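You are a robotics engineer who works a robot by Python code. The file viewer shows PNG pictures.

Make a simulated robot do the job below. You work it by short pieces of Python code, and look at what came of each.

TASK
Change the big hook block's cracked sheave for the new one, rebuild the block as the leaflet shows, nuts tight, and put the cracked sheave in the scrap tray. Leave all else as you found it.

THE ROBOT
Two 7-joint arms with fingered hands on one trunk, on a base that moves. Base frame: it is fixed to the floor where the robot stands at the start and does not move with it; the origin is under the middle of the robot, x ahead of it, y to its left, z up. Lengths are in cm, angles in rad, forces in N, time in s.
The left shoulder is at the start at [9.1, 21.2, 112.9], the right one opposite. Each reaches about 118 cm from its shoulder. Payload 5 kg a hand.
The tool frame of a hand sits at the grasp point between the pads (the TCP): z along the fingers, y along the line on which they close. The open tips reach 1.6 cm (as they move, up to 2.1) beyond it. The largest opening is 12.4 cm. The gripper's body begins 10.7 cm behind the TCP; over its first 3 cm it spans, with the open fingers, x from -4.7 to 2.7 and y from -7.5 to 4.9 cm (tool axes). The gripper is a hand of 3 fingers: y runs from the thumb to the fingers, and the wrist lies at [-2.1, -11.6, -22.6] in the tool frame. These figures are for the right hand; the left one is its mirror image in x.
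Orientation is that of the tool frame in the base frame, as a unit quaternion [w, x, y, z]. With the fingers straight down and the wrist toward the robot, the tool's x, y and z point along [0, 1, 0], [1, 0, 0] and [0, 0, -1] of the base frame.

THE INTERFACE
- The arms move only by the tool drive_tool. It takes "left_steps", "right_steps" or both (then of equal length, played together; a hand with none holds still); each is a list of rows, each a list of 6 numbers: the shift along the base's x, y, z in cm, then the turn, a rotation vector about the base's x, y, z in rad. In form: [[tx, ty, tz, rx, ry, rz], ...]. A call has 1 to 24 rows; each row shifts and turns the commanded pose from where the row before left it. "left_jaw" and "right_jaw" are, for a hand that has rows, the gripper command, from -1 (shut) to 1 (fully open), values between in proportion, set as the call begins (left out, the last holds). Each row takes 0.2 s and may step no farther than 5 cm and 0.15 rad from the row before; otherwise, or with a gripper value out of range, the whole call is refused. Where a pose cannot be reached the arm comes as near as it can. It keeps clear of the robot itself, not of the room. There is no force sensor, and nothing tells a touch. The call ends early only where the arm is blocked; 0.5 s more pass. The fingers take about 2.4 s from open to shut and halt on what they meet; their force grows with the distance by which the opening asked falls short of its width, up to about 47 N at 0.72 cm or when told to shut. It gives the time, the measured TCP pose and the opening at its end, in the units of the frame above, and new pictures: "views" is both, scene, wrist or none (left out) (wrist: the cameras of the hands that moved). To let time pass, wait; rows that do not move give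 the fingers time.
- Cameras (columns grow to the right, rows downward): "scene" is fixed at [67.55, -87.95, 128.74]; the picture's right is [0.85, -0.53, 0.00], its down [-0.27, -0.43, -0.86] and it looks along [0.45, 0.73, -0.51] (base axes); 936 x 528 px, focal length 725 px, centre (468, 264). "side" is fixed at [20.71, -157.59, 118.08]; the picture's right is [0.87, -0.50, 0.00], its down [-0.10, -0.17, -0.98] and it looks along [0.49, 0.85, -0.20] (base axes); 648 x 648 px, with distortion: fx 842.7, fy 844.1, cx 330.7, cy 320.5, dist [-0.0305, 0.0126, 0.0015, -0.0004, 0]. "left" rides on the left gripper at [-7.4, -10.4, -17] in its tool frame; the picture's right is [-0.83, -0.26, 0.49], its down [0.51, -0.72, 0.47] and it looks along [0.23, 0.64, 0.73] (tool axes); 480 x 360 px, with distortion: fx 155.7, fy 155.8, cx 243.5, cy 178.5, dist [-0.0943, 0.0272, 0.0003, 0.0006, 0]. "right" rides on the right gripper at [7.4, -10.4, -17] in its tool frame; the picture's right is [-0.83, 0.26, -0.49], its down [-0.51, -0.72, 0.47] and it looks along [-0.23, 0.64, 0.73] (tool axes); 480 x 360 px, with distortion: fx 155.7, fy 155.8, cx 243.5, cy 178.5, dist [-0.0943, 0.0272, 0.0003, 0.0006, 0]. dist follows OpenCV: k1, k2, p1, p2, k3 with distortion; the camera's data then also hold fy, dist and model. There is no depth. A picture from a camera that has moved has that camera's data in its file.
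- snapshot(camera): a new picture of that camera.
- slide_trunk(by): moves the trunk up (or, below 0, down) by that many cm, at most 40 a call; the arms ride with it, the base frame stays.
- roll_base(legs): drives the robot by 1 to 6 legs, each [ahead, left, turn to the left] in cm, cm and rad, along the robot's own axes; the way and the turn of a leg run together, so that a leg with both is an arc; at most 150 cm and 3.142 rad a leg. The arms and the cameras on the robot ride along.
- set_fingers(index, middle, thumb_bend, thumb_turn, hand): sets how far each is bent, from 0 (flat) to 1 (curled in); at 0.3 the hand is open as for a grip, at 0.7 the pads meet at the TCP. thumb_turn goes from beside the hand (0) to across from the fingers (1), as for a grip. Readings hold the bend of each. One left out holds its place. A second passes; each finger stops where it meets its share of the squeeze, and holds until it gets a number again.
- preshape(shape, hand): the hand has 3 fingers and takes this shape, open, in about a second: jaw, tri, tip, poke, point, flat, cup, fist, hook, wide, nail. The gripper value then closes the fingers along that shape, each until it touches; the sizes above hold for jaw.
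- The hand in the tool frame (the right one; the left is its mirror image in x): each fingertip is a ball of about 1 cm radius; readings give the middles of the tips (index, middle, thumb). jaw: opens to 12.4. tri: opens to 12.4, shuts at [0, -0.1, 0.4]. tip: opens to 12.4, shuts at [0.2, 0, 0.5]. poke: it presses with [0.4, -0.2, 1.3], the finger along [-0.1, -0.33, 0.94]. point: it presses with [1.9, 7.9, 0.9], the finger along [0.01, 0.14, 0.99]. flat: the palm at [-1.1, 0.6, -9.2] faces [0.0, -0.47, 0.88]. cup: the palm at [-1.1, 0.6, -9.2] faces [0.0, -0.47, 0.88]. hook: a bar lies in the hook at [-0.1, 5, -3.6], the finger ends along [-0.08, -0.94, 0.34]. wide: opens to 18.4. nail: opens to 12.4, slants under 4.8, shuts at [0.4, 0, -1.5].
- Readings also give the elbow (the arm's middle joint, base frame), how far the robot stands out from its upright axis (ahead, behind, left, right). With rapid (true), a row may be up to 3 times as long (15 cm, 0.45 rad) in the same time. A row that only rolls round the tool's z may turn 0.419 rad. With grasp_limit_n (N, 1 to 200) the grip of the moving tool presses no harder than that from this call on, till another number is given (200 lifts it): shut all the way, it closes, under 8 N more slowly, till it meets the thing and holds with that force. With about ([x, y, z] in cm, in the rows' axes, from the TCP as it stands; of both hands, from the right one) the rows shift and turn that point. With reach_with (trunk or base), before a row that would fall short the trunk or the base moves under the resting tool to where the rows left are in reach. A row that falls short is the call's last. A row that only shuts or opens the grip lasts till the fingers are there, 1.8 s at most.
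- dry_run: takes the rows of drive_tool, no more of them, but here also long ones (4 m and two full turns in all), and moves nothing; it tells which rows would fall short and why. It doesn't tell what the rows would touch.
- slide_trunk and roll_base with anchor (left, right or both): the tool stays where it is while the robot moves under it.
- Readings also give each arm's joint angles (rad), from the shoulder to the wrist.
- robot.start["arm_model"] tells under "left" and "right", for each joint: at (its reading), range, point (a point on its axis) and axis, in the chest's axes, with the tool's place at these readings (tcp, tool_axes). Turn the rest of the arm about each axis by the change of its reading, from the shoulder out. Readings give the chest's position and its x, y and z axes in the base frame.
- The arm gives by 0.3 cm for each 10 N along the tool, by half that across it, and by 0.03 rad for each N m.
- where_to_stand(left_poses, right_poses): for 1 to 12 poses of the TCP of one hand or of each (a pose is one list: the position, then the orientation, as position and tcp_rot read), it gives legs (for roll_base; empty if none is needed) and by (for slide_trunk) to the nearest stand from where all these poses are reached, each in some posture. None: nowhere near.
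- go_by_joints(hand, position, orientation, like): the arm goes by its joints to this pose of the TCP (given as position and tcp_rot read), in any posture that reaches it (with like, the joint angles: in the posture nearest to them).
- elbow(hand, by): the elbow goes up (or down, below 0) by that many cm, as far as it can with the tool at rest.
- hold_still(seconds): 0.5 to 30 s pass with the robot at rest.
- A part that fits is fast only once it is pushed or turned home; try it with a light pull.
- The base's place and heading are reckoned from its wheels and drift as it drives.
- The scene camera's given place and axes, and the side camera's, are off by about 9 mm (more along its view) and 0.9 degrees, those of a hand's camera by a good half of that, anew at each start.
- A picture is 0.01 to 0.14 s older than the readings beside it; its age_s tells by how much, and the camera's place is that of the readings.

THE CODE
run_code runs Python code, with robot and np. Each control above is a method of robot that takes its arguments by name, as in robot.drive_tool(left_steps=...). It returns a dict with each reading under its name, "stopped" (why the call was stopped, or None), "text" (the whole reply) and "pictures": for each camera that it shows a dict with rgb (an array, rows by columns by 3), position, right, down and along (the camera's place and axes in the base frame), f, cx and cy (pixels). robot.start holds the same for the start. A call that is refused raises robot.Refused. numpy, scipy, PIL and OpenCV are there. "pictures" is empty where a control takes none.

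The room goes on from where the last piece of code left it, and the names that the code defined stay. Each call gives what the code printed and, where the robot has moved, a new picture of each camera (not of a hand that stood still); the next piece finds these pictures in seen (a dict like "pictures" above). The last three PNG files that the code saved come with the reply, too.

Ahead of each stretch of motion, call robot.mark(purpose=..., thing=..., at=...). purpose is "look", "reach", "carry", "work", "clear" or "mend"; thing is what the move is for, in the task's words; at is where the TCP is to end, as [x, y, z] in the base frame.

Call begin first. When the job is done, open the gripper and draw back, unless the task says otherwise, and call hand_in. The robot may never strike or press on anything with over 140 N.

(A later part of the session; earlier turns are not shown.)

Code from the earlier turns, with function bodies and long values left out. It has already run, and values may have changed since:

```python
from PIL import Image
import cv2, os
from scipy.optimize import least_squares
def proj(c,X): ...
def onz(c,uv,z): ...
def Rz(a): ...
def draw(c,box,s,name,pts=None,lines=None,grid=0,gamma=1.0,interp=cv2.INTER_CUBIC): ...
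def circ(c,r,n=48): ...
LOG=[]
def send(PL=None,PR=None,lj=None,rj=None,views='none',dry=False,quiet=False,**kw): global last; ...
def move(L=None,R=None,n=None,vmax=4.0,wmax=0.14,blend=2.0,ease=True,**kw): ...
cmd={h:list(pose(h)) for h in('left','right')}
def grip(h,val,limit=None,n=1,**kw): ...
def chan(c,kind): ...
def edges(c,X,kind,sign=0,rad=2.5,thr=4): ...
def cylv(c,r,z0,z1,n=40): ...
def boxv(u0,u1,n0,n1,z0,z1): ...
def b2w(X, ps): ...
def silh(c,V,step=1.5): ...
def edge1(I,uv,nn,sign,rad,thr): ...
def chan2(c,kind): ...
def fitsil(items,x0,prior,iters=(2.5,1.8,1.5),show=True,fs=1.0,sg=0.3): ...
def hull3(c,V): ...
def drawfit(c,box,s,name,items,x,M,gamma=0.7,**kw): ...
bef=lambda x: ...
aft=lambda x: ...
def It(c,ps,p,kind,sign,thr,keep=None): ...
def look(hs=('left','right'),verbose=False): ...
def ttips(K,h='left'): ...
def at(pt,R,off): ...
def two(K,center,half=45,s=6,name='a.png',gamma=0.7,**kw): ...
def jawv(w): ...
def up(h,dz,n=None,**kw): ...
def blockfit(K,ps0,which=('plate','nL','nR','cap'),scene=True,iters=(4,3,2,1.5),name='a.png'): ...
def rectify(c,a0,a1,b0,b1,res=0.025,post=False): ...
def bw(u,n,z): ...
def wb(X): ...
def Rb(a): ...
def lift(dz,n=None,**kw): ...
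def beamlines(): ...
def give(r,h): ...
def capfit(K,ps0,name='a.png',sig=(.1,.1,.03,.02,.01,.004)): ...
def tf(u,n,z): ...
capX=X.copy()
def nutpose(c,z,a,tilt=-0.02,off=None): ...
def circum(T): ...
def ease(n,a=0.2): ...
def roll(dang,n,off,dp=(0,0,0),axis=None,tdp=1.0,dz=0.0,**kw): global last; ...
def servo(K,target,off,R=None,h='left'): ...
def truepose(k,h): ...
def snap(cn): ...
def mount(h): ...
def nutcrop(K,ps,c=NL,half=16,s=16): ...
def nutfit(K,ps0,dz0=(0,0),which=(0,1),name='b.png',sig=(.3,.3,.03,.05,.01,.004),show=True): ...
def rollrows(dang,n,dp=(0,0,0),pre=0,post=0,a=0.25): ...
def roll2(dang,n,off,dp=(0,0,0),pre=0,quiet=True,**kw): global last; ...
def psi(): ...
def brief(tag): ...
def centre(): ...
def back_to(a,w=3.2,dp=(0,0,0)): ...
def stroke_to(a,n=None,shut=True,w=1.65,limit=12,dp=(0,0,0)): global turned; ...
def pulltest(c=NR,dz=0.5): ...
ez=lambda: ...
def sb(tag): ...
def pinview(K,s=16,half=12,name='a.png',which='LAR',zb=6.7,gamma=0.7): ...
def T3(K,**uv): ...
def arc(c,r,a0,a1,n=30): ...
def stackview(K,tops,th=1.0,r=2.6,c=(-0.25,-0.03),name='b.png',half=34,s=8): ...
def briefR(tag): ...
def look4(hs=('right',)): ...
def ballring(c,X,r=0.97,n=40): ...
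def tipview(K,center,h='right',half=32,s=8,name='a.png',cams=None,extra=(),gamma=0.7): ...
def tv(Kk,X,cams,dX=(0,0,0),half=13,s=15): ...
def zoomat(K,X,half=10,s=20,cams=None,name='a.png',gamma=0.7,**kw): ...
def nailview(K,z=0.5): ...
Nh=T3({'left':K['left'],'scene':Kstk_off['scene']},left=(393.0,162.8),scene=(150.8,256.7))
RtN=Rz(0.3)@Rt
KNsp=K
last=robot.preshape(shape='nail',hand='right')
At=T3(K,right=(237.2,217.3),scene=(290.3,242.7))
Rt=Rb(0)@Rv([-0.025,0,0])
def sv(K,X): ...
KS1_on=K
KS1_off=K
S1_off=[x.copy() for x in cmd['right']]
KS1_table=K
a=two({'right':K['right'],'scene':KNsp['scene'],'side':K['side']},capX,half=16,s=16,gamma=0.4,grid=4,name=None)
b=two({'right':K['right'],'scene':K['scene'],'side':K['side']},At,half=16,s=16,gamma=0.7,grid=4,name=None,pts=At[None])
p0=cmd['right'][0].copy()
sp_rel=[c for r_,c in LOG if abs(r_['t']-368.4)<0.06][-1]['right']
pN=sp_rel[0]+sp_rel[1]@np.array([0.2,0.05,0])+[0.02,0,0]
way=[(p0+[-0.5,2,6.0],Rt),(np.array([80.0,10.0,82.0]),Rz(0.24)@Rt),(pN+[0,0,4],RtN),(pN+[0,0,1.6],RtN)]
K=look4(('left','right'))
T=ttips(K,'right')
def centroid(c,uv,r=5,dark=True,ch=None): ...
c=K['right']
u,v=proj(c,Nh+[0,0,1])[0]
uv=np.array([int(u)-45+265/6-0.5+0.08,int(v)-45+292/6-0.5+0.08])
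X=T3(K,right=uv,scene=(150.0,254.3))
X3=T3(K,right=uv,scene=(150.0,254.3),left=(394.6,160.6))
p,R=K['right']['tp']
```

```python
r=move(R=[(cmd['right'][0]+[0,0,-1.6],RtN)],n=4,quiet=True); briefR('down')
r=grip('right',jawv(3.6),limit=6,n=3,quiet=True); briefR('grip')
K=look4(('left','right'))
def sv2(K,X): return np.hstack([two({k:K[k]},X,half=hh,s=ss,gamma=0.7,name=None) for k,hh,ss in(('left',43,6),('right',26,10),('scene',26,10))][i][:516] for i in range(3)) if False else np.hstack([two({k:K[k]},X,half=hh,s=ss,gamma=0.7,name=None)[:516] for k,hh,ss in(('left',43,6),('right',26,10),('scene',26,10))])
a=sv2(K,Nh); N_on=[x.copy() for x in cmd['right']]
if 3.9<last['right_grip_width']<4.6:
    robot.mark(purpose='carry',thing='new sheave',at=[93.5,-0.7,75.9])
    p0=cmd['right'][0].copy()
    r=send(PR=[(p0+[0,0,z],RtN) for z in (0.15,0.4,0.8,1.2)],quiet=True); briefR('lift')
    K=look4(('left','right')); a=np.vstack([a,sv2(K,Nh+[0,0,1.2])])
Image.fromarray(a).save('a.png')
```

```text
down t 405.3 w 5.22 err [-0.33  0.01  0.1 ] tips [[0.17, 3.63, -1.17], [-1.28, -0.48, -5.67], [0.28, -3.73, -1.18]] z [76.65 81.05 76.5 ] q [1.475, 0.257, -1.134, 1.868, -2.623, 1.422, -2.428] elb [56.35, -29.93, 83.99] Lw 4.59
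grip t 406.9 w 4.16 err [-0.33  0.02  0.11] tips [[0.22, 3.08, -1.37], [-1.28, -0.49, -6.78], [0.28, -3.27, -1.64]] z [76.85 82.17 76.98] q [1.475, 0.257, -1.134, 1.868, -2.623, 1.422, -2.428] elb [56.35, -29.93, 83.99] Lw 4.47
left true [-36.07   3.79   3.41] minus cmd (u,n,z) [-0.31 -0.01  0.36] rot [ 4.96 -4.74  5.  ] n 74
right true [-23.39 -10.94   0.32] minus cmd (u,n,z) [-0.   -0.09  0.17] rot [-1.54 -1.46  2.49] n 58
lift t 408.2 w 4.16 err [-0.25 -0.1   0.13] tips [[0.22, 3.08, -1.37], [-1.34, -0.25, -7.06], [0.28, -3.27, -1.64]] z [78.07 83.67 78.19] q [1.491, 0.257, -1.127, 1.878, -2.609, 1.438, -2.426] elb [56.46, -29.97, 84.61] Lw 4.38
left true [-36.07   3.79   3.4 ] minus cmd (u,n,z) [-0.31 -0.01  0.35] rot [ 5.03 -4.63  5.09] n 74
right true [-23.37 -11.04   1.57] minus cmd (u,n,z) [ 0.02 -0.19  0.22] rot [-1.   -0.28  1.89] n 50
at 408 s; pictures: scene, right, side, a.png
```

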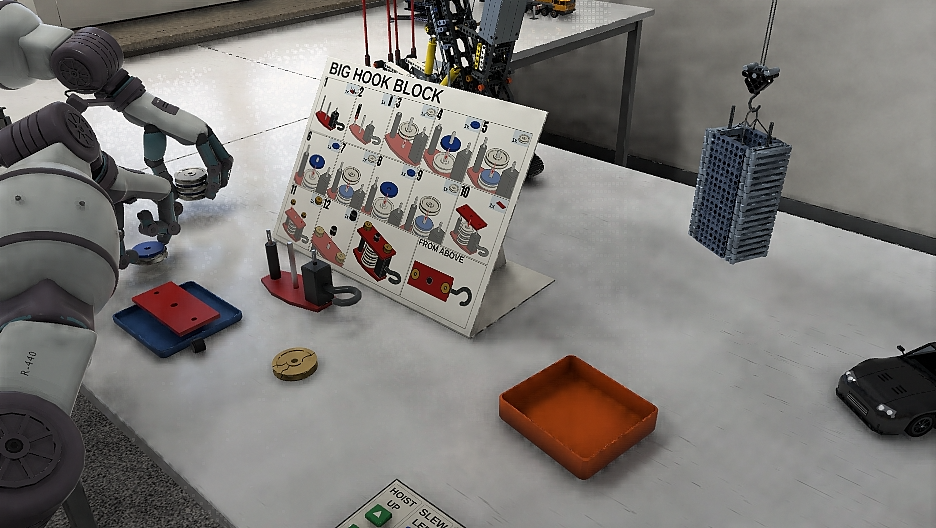

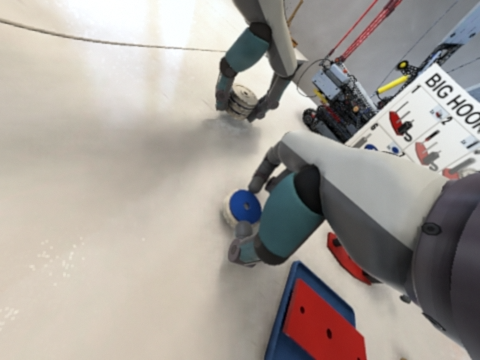

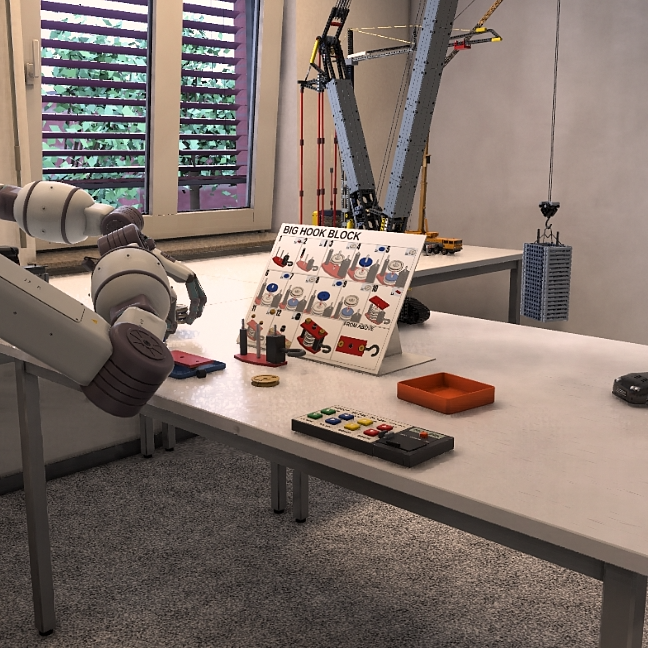

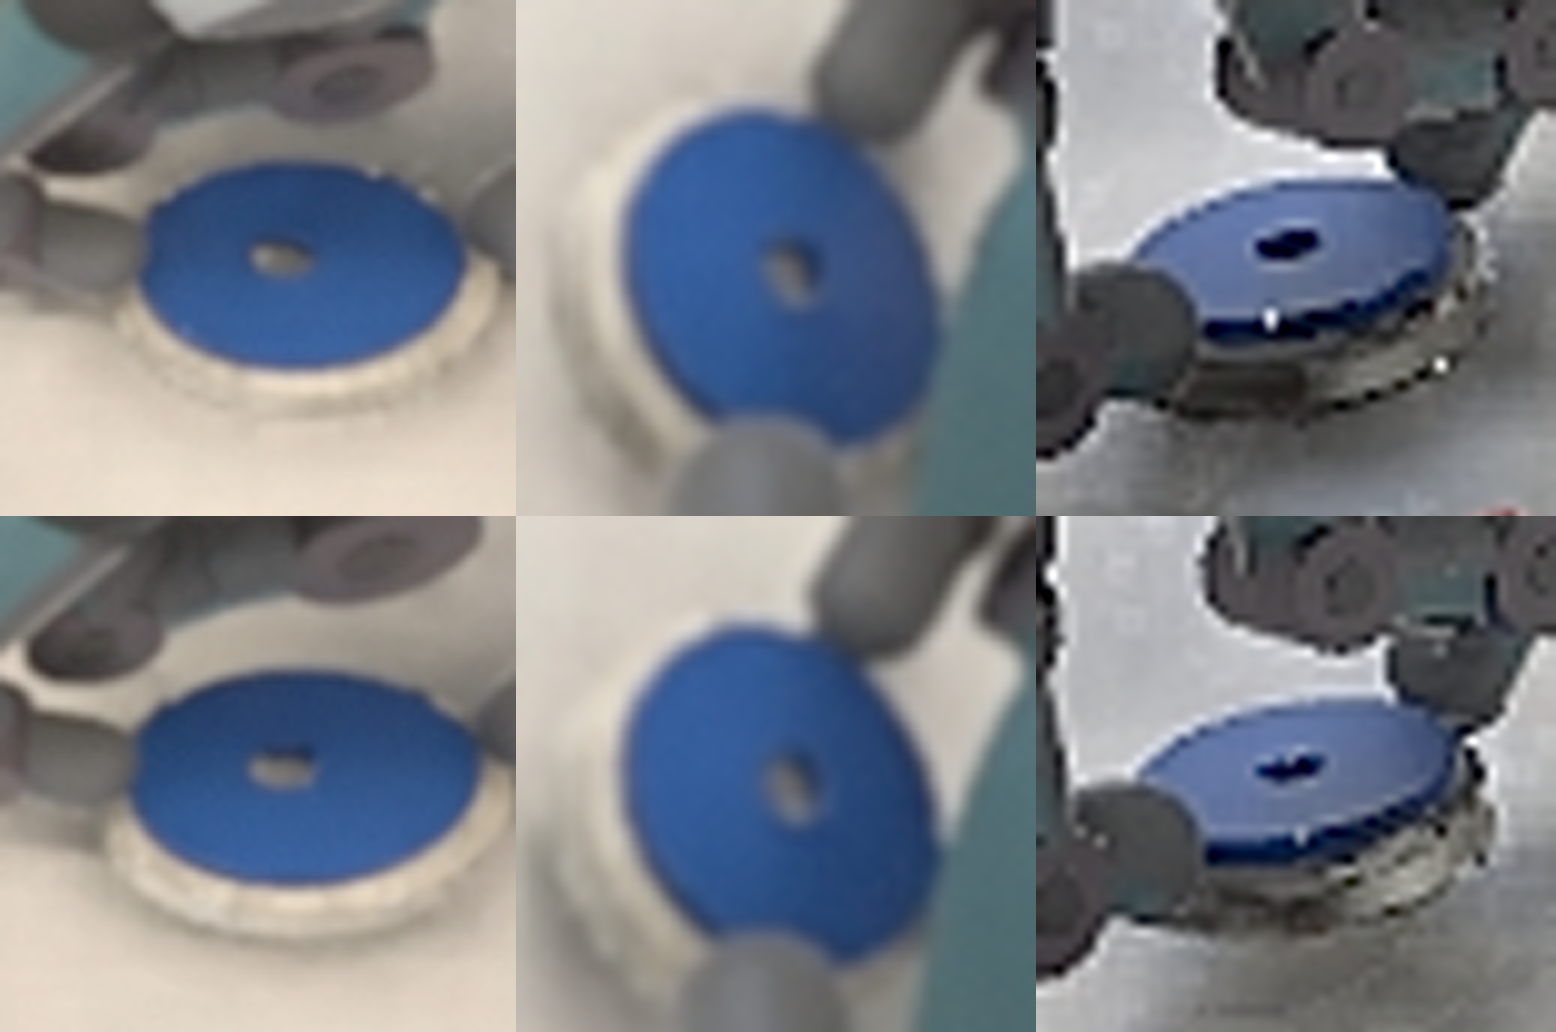

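```python
Kaxle=K
At=T3({'right':KS1_table['right'],'scene':K['scene']},right=(200.0,65.3),scene=(289.3,242.3))
tgt=(S1_off[0]+Rt@np.array([0.15,0.03,0])+[0,0,-0.3],Rt)
robot.mark(purpose='carry',thing='new sheave',at=[float(v) for v in tgt[0]-[0,0,7.8]])
p0=cmd['right'][0].copy()
way=[(p0+[0.5,-0.5,4],RtN),(np.r_[0.35*p0[:2]+0.65*tgt[0][:2]+[-1,-1],85.3],Rz(0.08)@Rt),(tgt[0]+[-0.5,0,1.3],Rt),tgt]
r=move(R=way,n=19,blend=2.0,quiet=True); briefR('hover')
K=look4(('left','right'))
two({k:K[k] for k in('right','scene','side')},At+[0,0,0.5],half=30,s=8,gamma=0.7,grid=10,name='a.png')
zoomat(K,[np.r_[At[:2],84.8],At],half=10,s=22,cams=('right','scene','side','left'),name='b.png')
```

```text
[93.3  -0.24 82.82] blk [-0.47 -0.55  7.69] [[0.0, -0.1], [0.0, 0.0]]
hover t 412.4 w 3.63 err [ 0.08 -0.22  0.07] tips [[0.4, 2.77, -1.48], [-1.36, -0.44, -5.64], [0.34, -2.87, -1.69]] z [85.27 89.34 85.34] q [1.583, 0.447, -0.92, 1.723, -2.489, 1.44, -2.489] elb [57.46, -39.1, 90.63] Lw 4.48
left true [-36.07   3.79   3.39] minus cmd (u,n,z) [-0.31 -0.01  0.34] rot [ 4.84 -4.89  5.15] n 69
right true [-0.13 -1.61  8.65] minus cmd (u,n,z) [ 0.07 -0.01  0.15] rot [-3.76 -2.8   3.29] n 179
at 412 s; pictures: scene, right, side, a.png, b.png
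```

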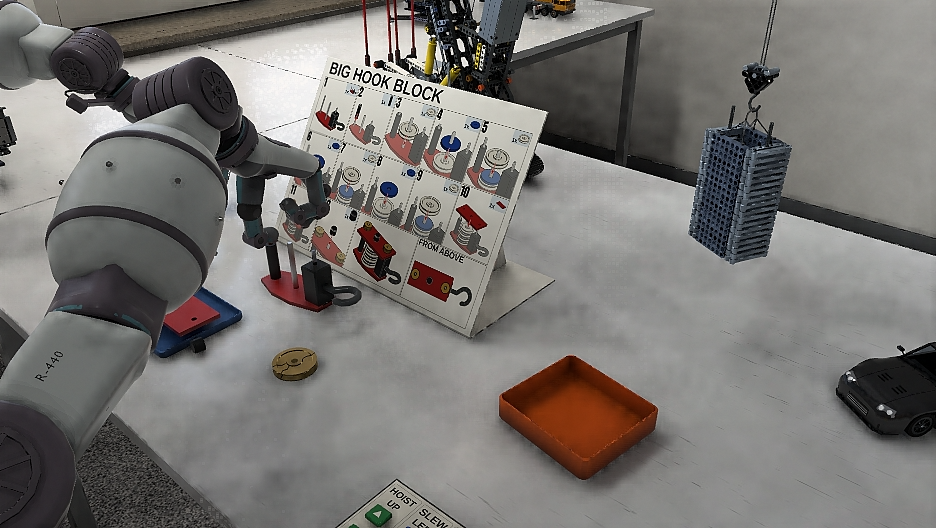

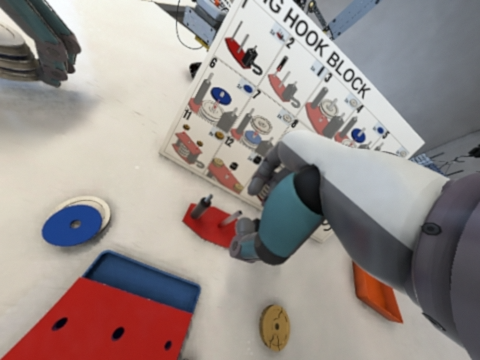

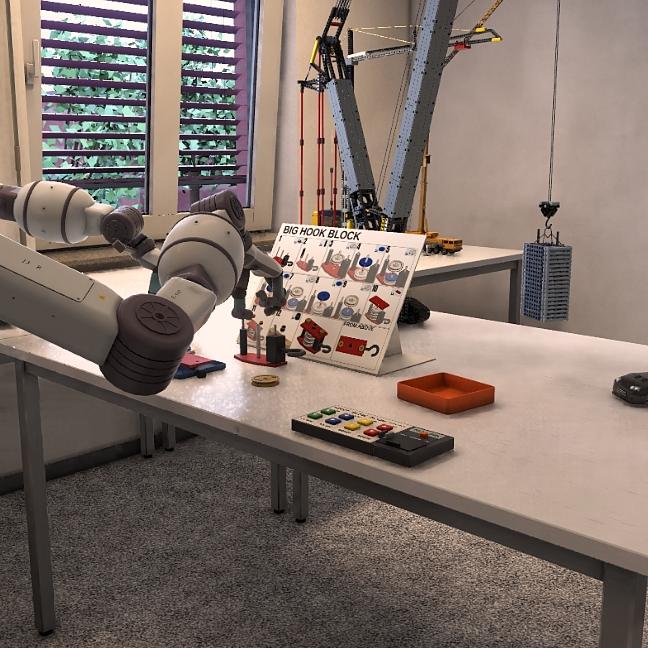

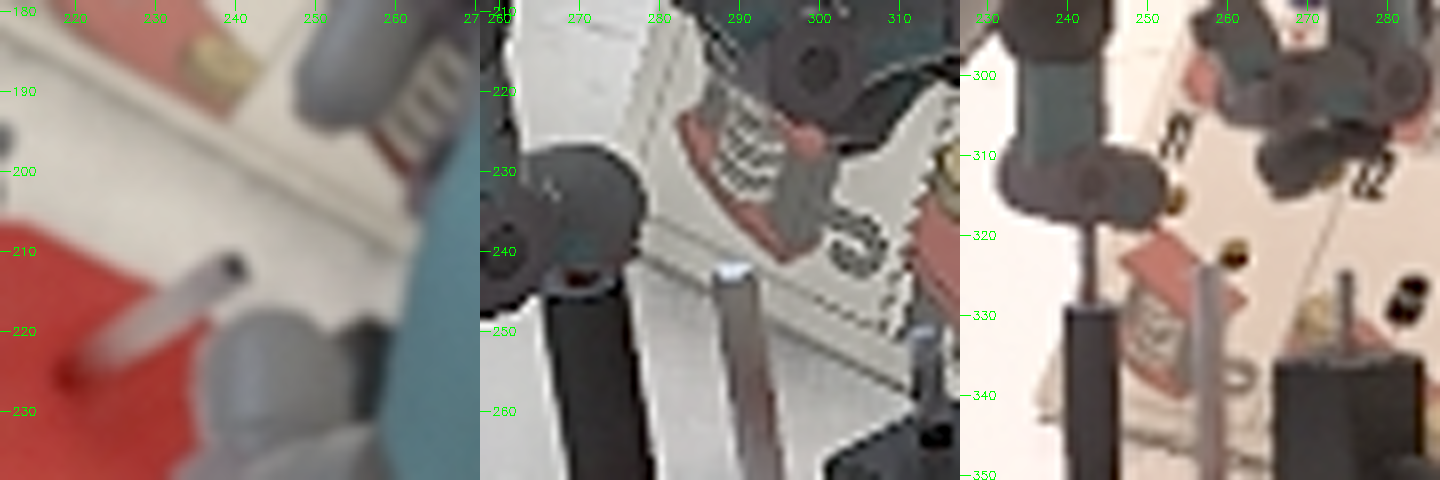

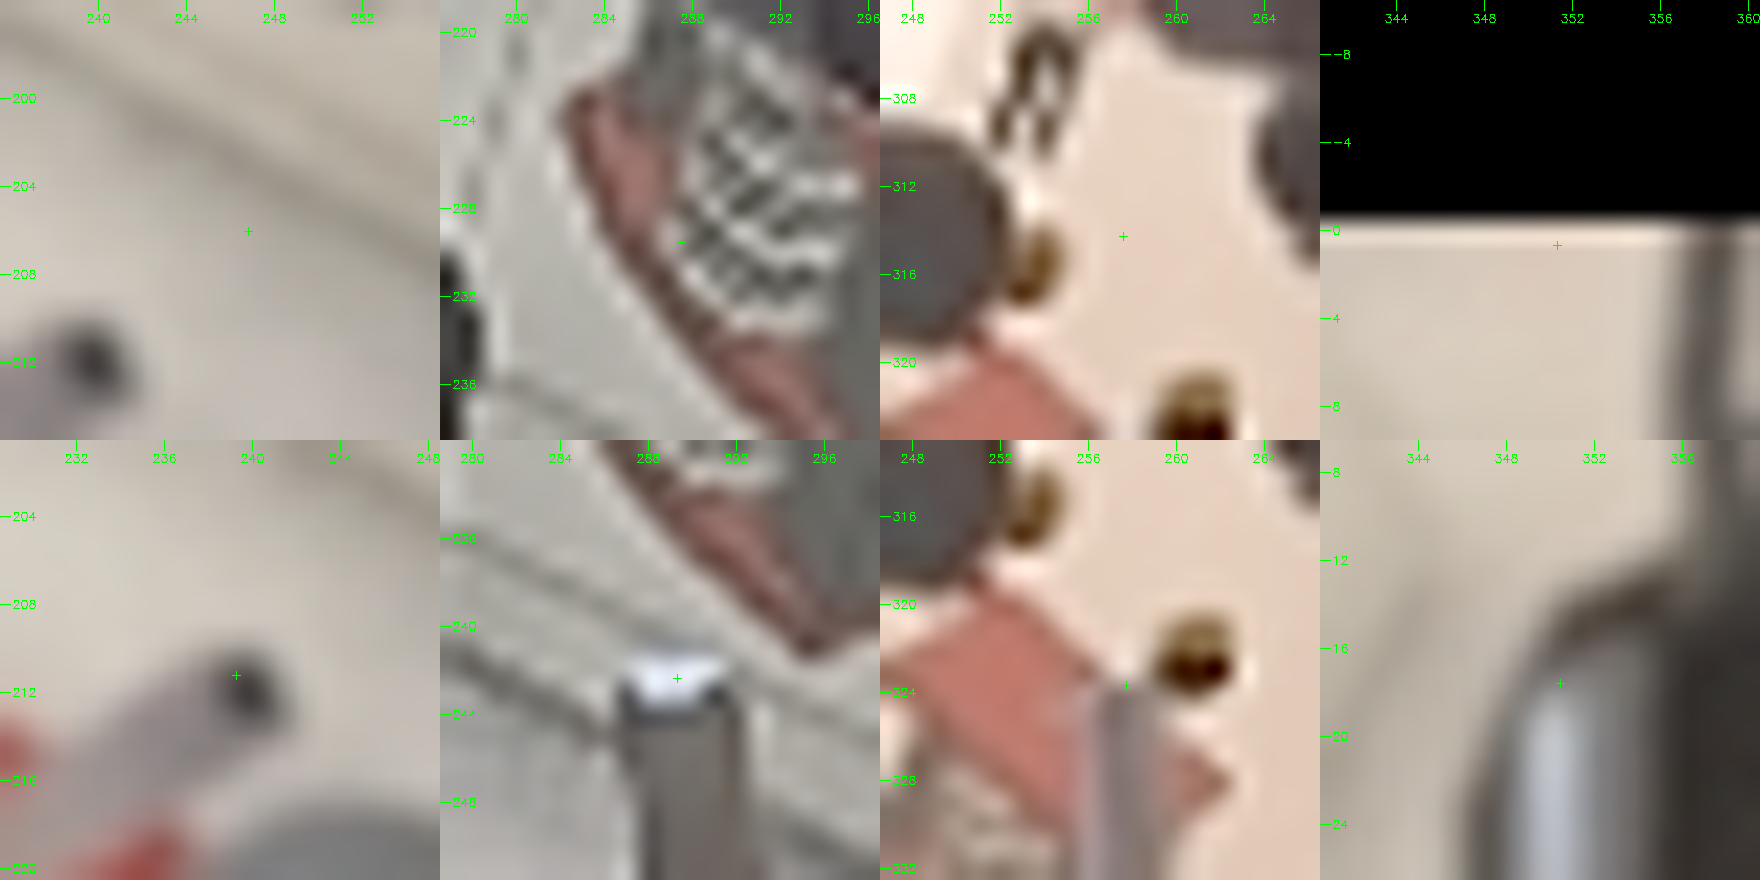

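```python
X=onz(K['right'],np.array([78.0,220.0]),76.3); print(X)
a=two({k:K[k] for k in('left','right')},X,half=60,s=6,gamma=0.9,grid=10,name='a.png')
Image.fromarray(K['left']['rgb']).resize((1440,1080),Image.LANCZOS).save('b.png')
```

```text
[81.19 13.26 76.3 ]
at 412 s; pictures: a.png, b.png
```

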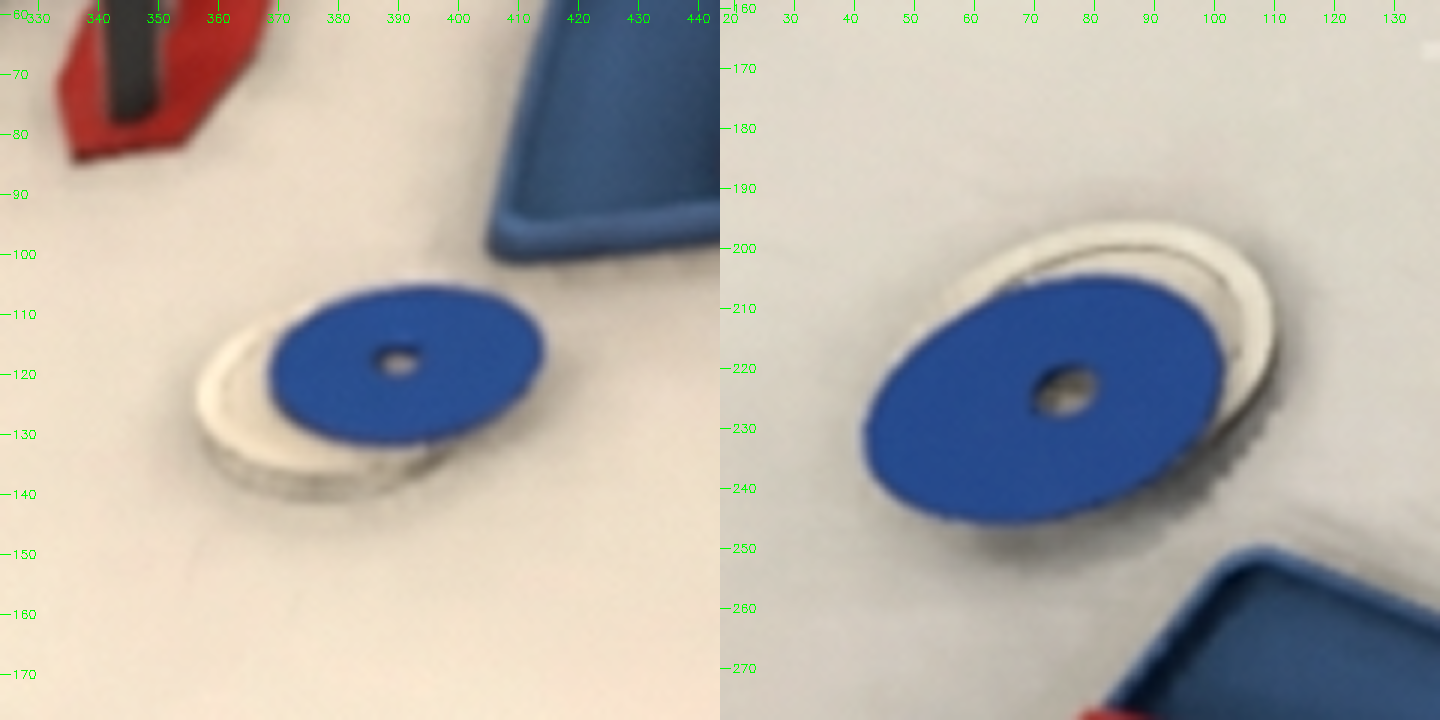

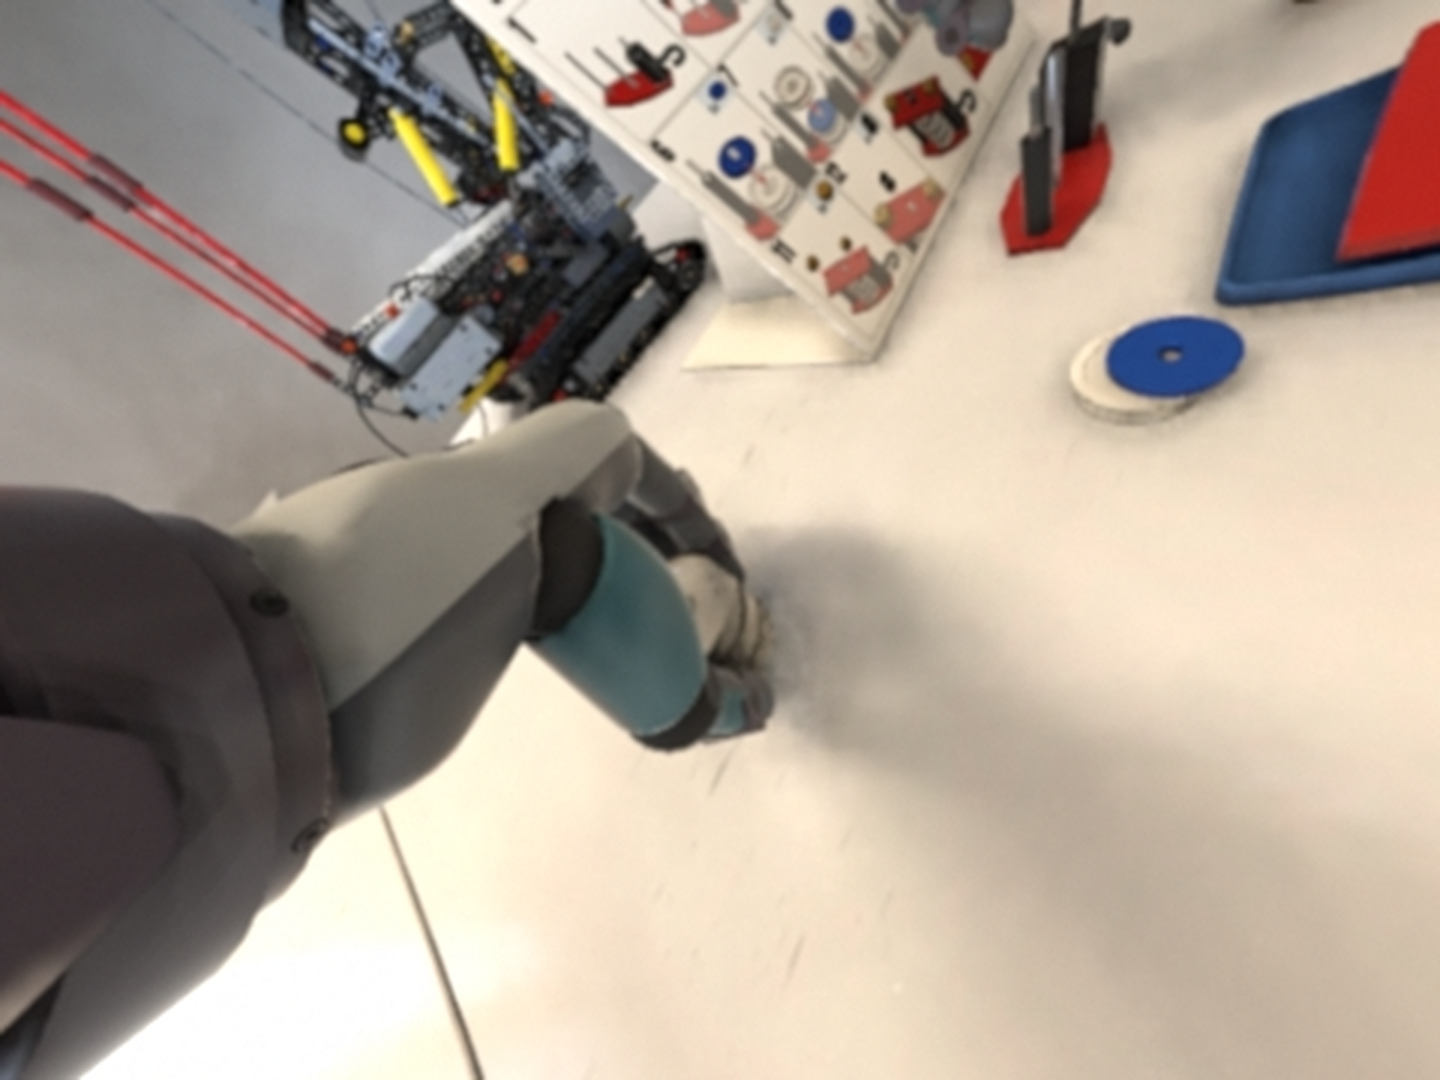

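```python
Kfall=K
def shift_px(a,b,box):
    x0,y0,x1,y1=box
    A=cv2.cvtColor(np.asarray(a['rgb']),cv2.COLOR_RGB2GRAY).astype(np.float32); B=cv2.cvtColor(np.asarray(b['rgb']),cv2.COLOR_RGB2GRAY).astype(np.float32)
    s=8; T=cv2.resize(A[y0:y1,x0:x1],None,fx=s,fy=s,interpolation=cv2.INTER_CUBIC); I=cv2.resize(B[y0-4:y1+4,x0-4:x1+4],None,fx=s,fy=s,interpolation=cv2.INTER_CUBIC)
    m=cv2.matchTemplate(I,T,cv2.TM_CCOEFF_NORMED); _,v,_,l=cv2.minMaxLoc(m); return np.array(l)/s-4,round(v,2)
print('S1 on->off crack',shift_px(KS1_on['right'],KS1_off['right'],(232,210,246,220)))
print('S1 off->table crack',shift_px(KS1_off['right'],KS1_table['right'],(232,210,246,220)),'hole',shift_px(KS1_off['right'],KS1_table['right'],(238,200,251,212)))
c=KS1_off['right']; X=KS1_off['right']['tp'][0]; print('1 cm down =',proj(c,X+[0,0,-0.5])[0]-proj(c,X+[0,0,0.5])[0])
ims=[draw(k['right'],(215,180,270,235),7,None,gamma=0.7) for k in (KS1_on,KS1_off,KS1_table,Kaxle)]
Image.fromarray(np.hstack(ims)).save('a.png')
ims=[two({'scene':k['scene']},k['right']['tp'][0]+[0,0,0.5],half=30,s=8,gamma=0.6,name=None) for k in (KS1_off,KS1_table,Kaxle)]
Image.fromarray(np.hstack(ims)).save('b.png')
```

```text
S1 on->off crack (array([-0.25,  0.75]), 0.91)
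S1 off->table crack (array([0., 0.]), 0.97) hole (array([-0.12,  0.25]), 0.98)
1 cm down = [-3.86  2.54]
at 412 s; pictures: a.png, b.png
```

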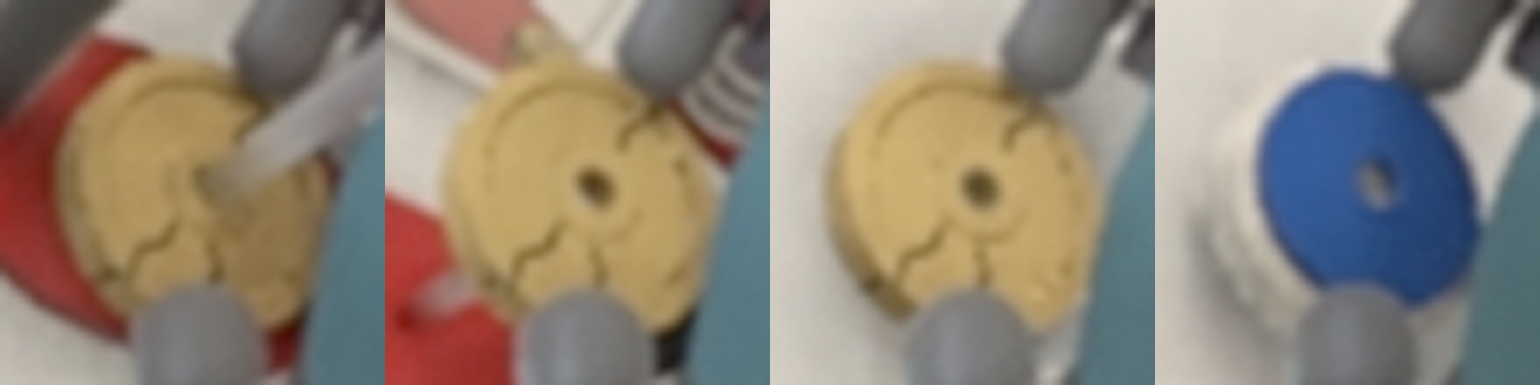

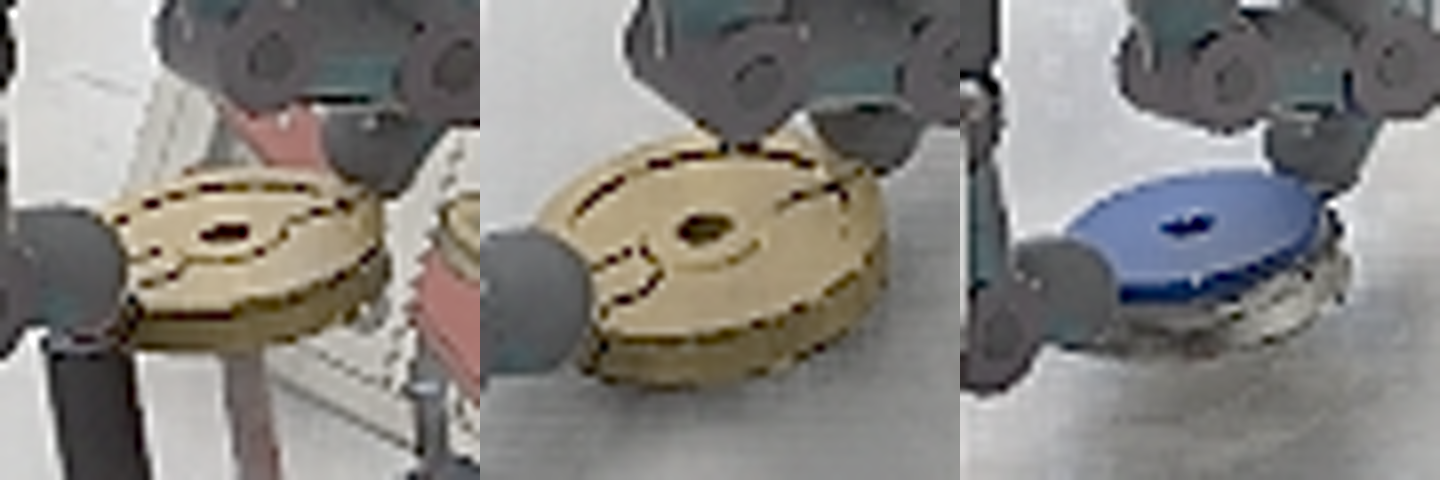

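```python
Xsp=T3(K,left=(389.9,117.4),right=(75.2,223.8))
def fitcirc(obs,z,r0,c0,fixr=False):
    def f(x):
        out=[]
        for c,uvs in obs:
            P=onz(c,np.array(uvs,float),z); out+=list(np.hypot(*(P[:,:2]-x[:2]).T)-(r0 if fixr else x[2]))
        return np.r_[out,0.01*(x[2]-r0)]
    s=least_squares(f,np.r_[c0[:2],r0]); return s.x,np.round(s.fun,2)
zN=Xsp[2]-0.45
print(fitcirc([(K['left'],[(356.3,124),(359,117),(366,111.5),(362,132.5),(375,136.7),(388,135)]),(K['right'],[(60,204),(72,197.5),(88,195.3),(102,199),(109.3,208),(108,219)])],zN,2.65,[82.5,14]))
print(fitcirc([(K['right'],[(60,204),(72,197.5),(88,195.3),(102,199),(109.3,208),(108,219)])],zN,2.65,[82.5,14],True))
N2=np.r_[fitcirc([(K['left'],[(356.3,124),(359,117),(366,111.5),(362,132.5),(375,136.7),(388,135)]),(K['right'],[(60,204),(72,197.5),(88,195.3),(102,199),(109.3,208),(108,219)])],zN,2.65,[82.5,14])[0][:2],zN]
two({k:K[k] for k in('left','right')},X*0+Xsp,half=60,s=6,gamma=0.9,name='a.png',lines=[circ(Xsp,2.25),circ(N2,2.65)])
print(N2-Xsp)
```

```text
[80.76 13.03 76.32] blk [-16.67  -8.84   1.04] [[-0.3, -0.0], [-0.3, 0.3]]
(array([81.7 , 13.61,  2.71]), array([-0.05,  0.  ,  0.07, -0.09,  0.03,  0.01, -0.02,  0.06,  0.02,  0.03,  0.01, -0.07,  0.  ]))
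(array([81.78, 13.67,  2.65]), array([-0.01,  0.04, -0.02, -0.01,  0.02, -0.  ,  0.  ]))
[ 0.93  0.57 -0.45]
at 412 s; pictures: a.png
```

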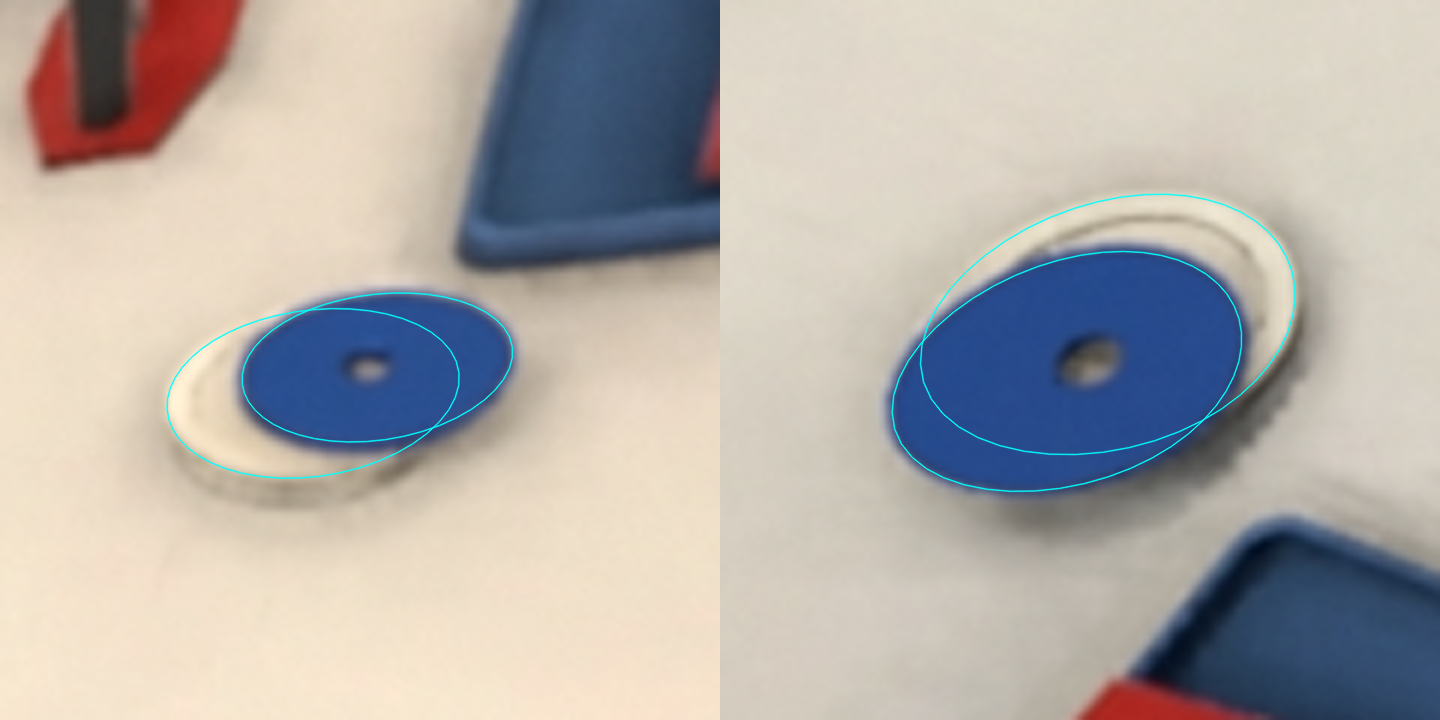

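```python
SPG=np.array([0.42,-0.02,-0.72])
OFFN=np.array([-0.2,-0.02,0.15])
g=at(Xsp+[0,0,0.08],RtN,SPG)-OFFN
robot.mark(purpose='mend',thing='blue spacer',at=[float(v) for v in g])
p0=cmd['right'][0].copy()
way=[(p0+[-3,2,0.8],Rz(0.05)@Rt),(g+[0.8,-0.8,5],RtN),(g+[0,0,1.2],RtN)]
r=move(R=way,n=12,blend=2.0,rj=jawv(4.25),quiet=True); briefR('hover')
K=look4(('left','right'))
zoomat(K,[Xsp],half=10,s=22,cams=('left','right','scene'),name='b.png',gamma=0.8)
Image.fromarray(sv2(K,Xsp)).save('a.png')
```

```text
hover t 415.0 w 4.29 err [-0.29 -0.15  0.04] tips [[0.37, 3.19, -1.53], [-1.36, -0.44, -5.64], [0.26, -3.29, -1.62]] z [78.37 82.38 78.3 ] q [1.478, 0.354, -1.061, 1.878, -2.548, 1.391, -2.513] elb [55.87, -34.64, 84.73] Lw 4.4
left true [-36.08   3.8    3.4 ] minus cmd (u,n,z) [-0.32 -0.    0.35] rot [ 4.9  -4.81  5.21] n 74
right true [-16.45  -9.54   1.71] minus cmd (u,n,z) [ 0.11 -0.17  0.14] rot [-2.88 -3.71 -3.22] n 96
at 415 s; pictures: scene, right, side, b.png, a.png
```

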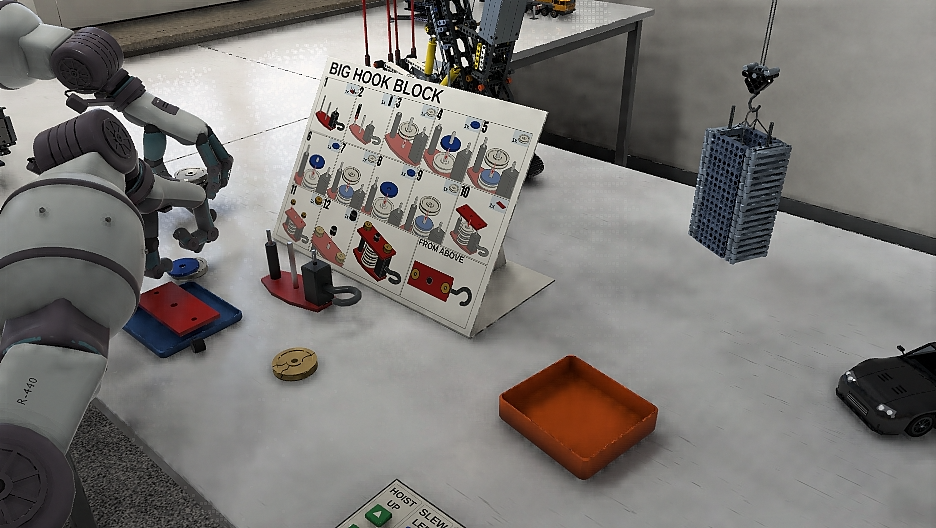

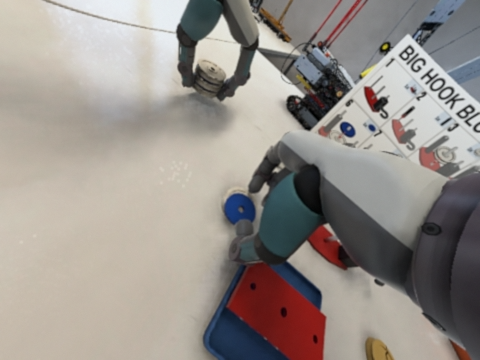

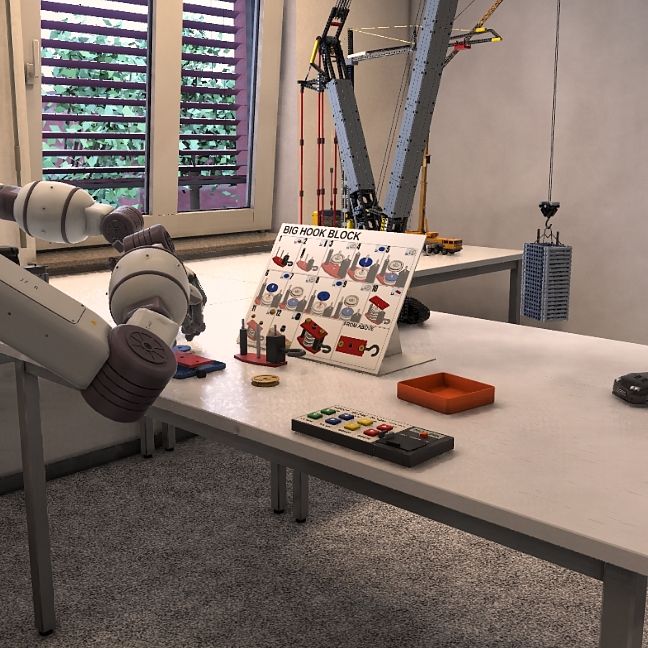

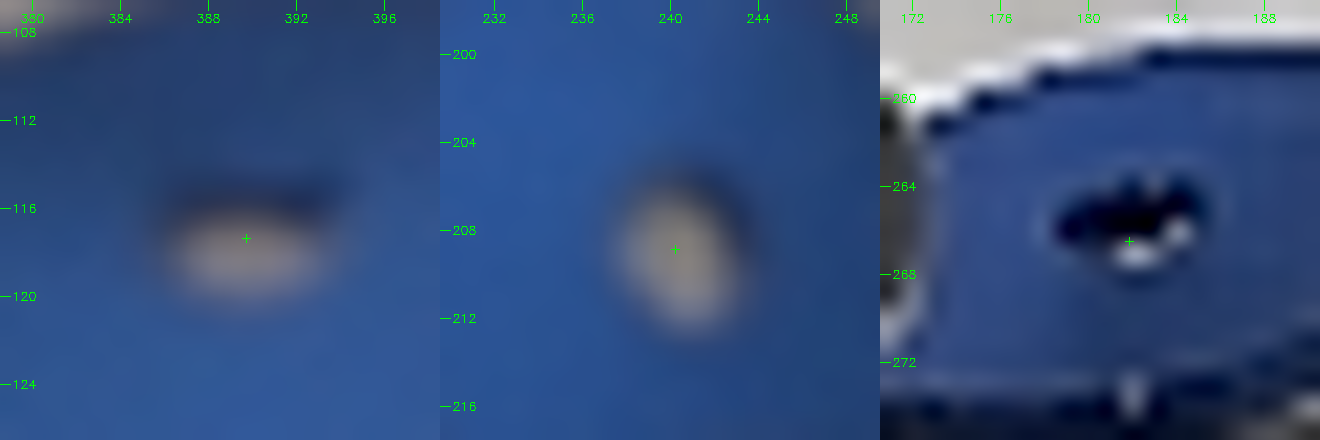

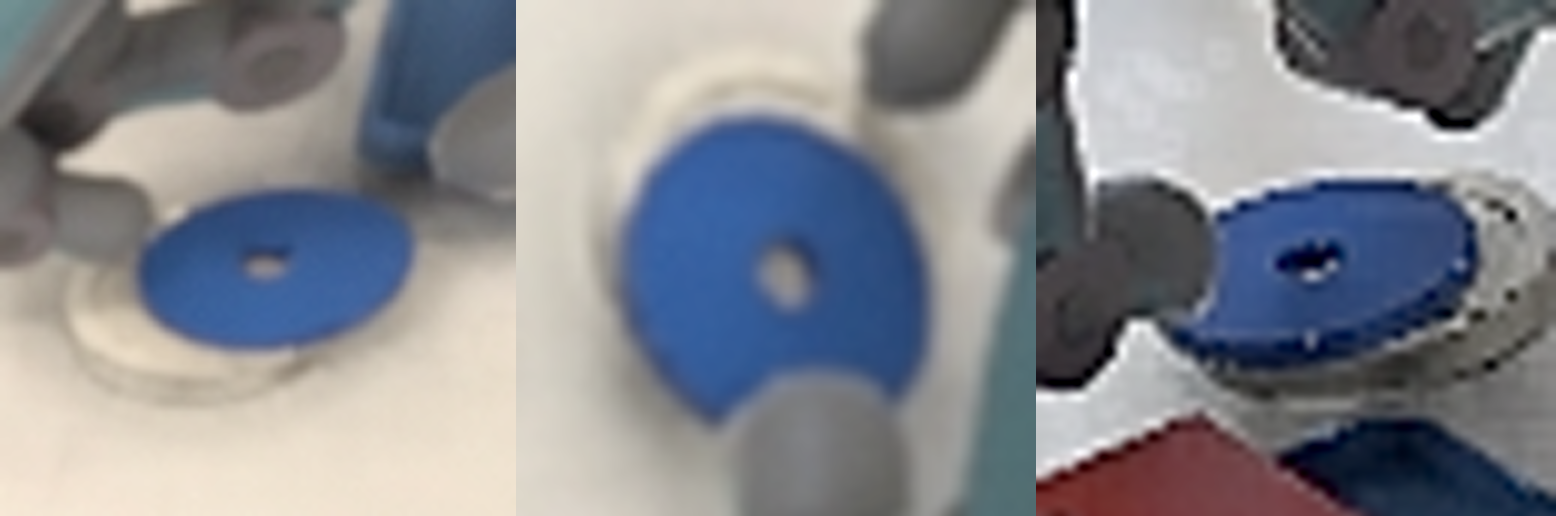

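```python
X=T3(K,right=(240.8,208.7),scene=(182.0,265.7)); p,R=K['right']['tp']; o=R.T@(X-p); print(o)
tgt=servo(K,X,np.array([0.42,-0.02,-0.75]),RtN,h='right')
r=move(R=[tgt],n=4,quiet=True); briefR('down')
r=grip('right',jawv(3.0),limit=5,n=3,quiet=True); briefR('grip')
K=look4(('left','right')); a=sv2(K,X); sp_on2=[x.copy() for x in cmd['right']]
if 3.35<last['right_grip_width']<4.0:
    p0=cmd['right'][0].copy()
    r=send(PR=[(p0+[0,0,z],RtN) for z in (0.15,0.4,0.7)],quiet=True); briefR('lift')
    K=look4(('left','right')); a=np.vstack([a,sv2(K,X+[0,0,0.7])])
Image.fromarray(a).save('a.png')
```

```text
[80.79 13.01 76.44] blk [-16.64  -8.82   1.16] [[0.1, -0.1], [-0.1, 0.1]]
[ 0.53 -0.03  0.43]
down t 416.3 w 4.29 err [-0.2  -0.09  0.13] tips [[0.37, 3.19, -1.53], [-1.36, -0.44, -5.64], [0.26, -3.29, -1.62]] z [77.29 81.3  77.22] q [1.468, 0.353, -1.072, 1.868, -2.56, 1.372, -2.513] elb [55.47, -34.91, 84.76] Lw 4.4
grip t 417.7 w 3.78 err [-0.2  -0.1   0.16] tips [[0.38, 2.86, -1.38], [-1.33, -0.34, -6.59], [0.32, -3.08, -1.61]] z [77.17 82.28 77.24] q [1.468, 0.353, -1.072, 1.868, -2.56, 1.372, -2.512] elb [55.47, -34.91, 84.76] Lw 4.46
left true [-36.07   3.79   3.41] minus cmd (u,n,z) [-0.31 -0.01  0.36] rot [ 5.1  -4.73  5.15] n 74
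right true [-16.59  -9.54   0.64] minus cmd (u,n,z) [ 0.09 -0.15  0.25] rot [-2.16 -2.82 -2.01] n 95
lift t 418.7 w 3.78 err [-0.18  0.02  0.14] tips [[0.38, 2.86, -1.38], [-1.27, -0.4, -6.82], [0.32, -3.08, -1.61]] z [77.85 83.19 77.92] q [1.478, 0.351, -1.07, 1.871, -2.552, 1.382, -2.51] elb [55.98, -34.41, 85.0] Lw 4.46
left true [-36.07   3.79   3.41] minus cmd (u,n,z) [-0.31 -0.01  0.36] rot [ 5.11 -4.68  5.31] n 74
right true [-16.67  -9.4    1.36] minus cmd (u,n,z) [ 0.01 -0.02  0.27] rot [-2.57 -3.8  -3.97] n 93
at 419 s; pictures: scene, right, side, a.png
```

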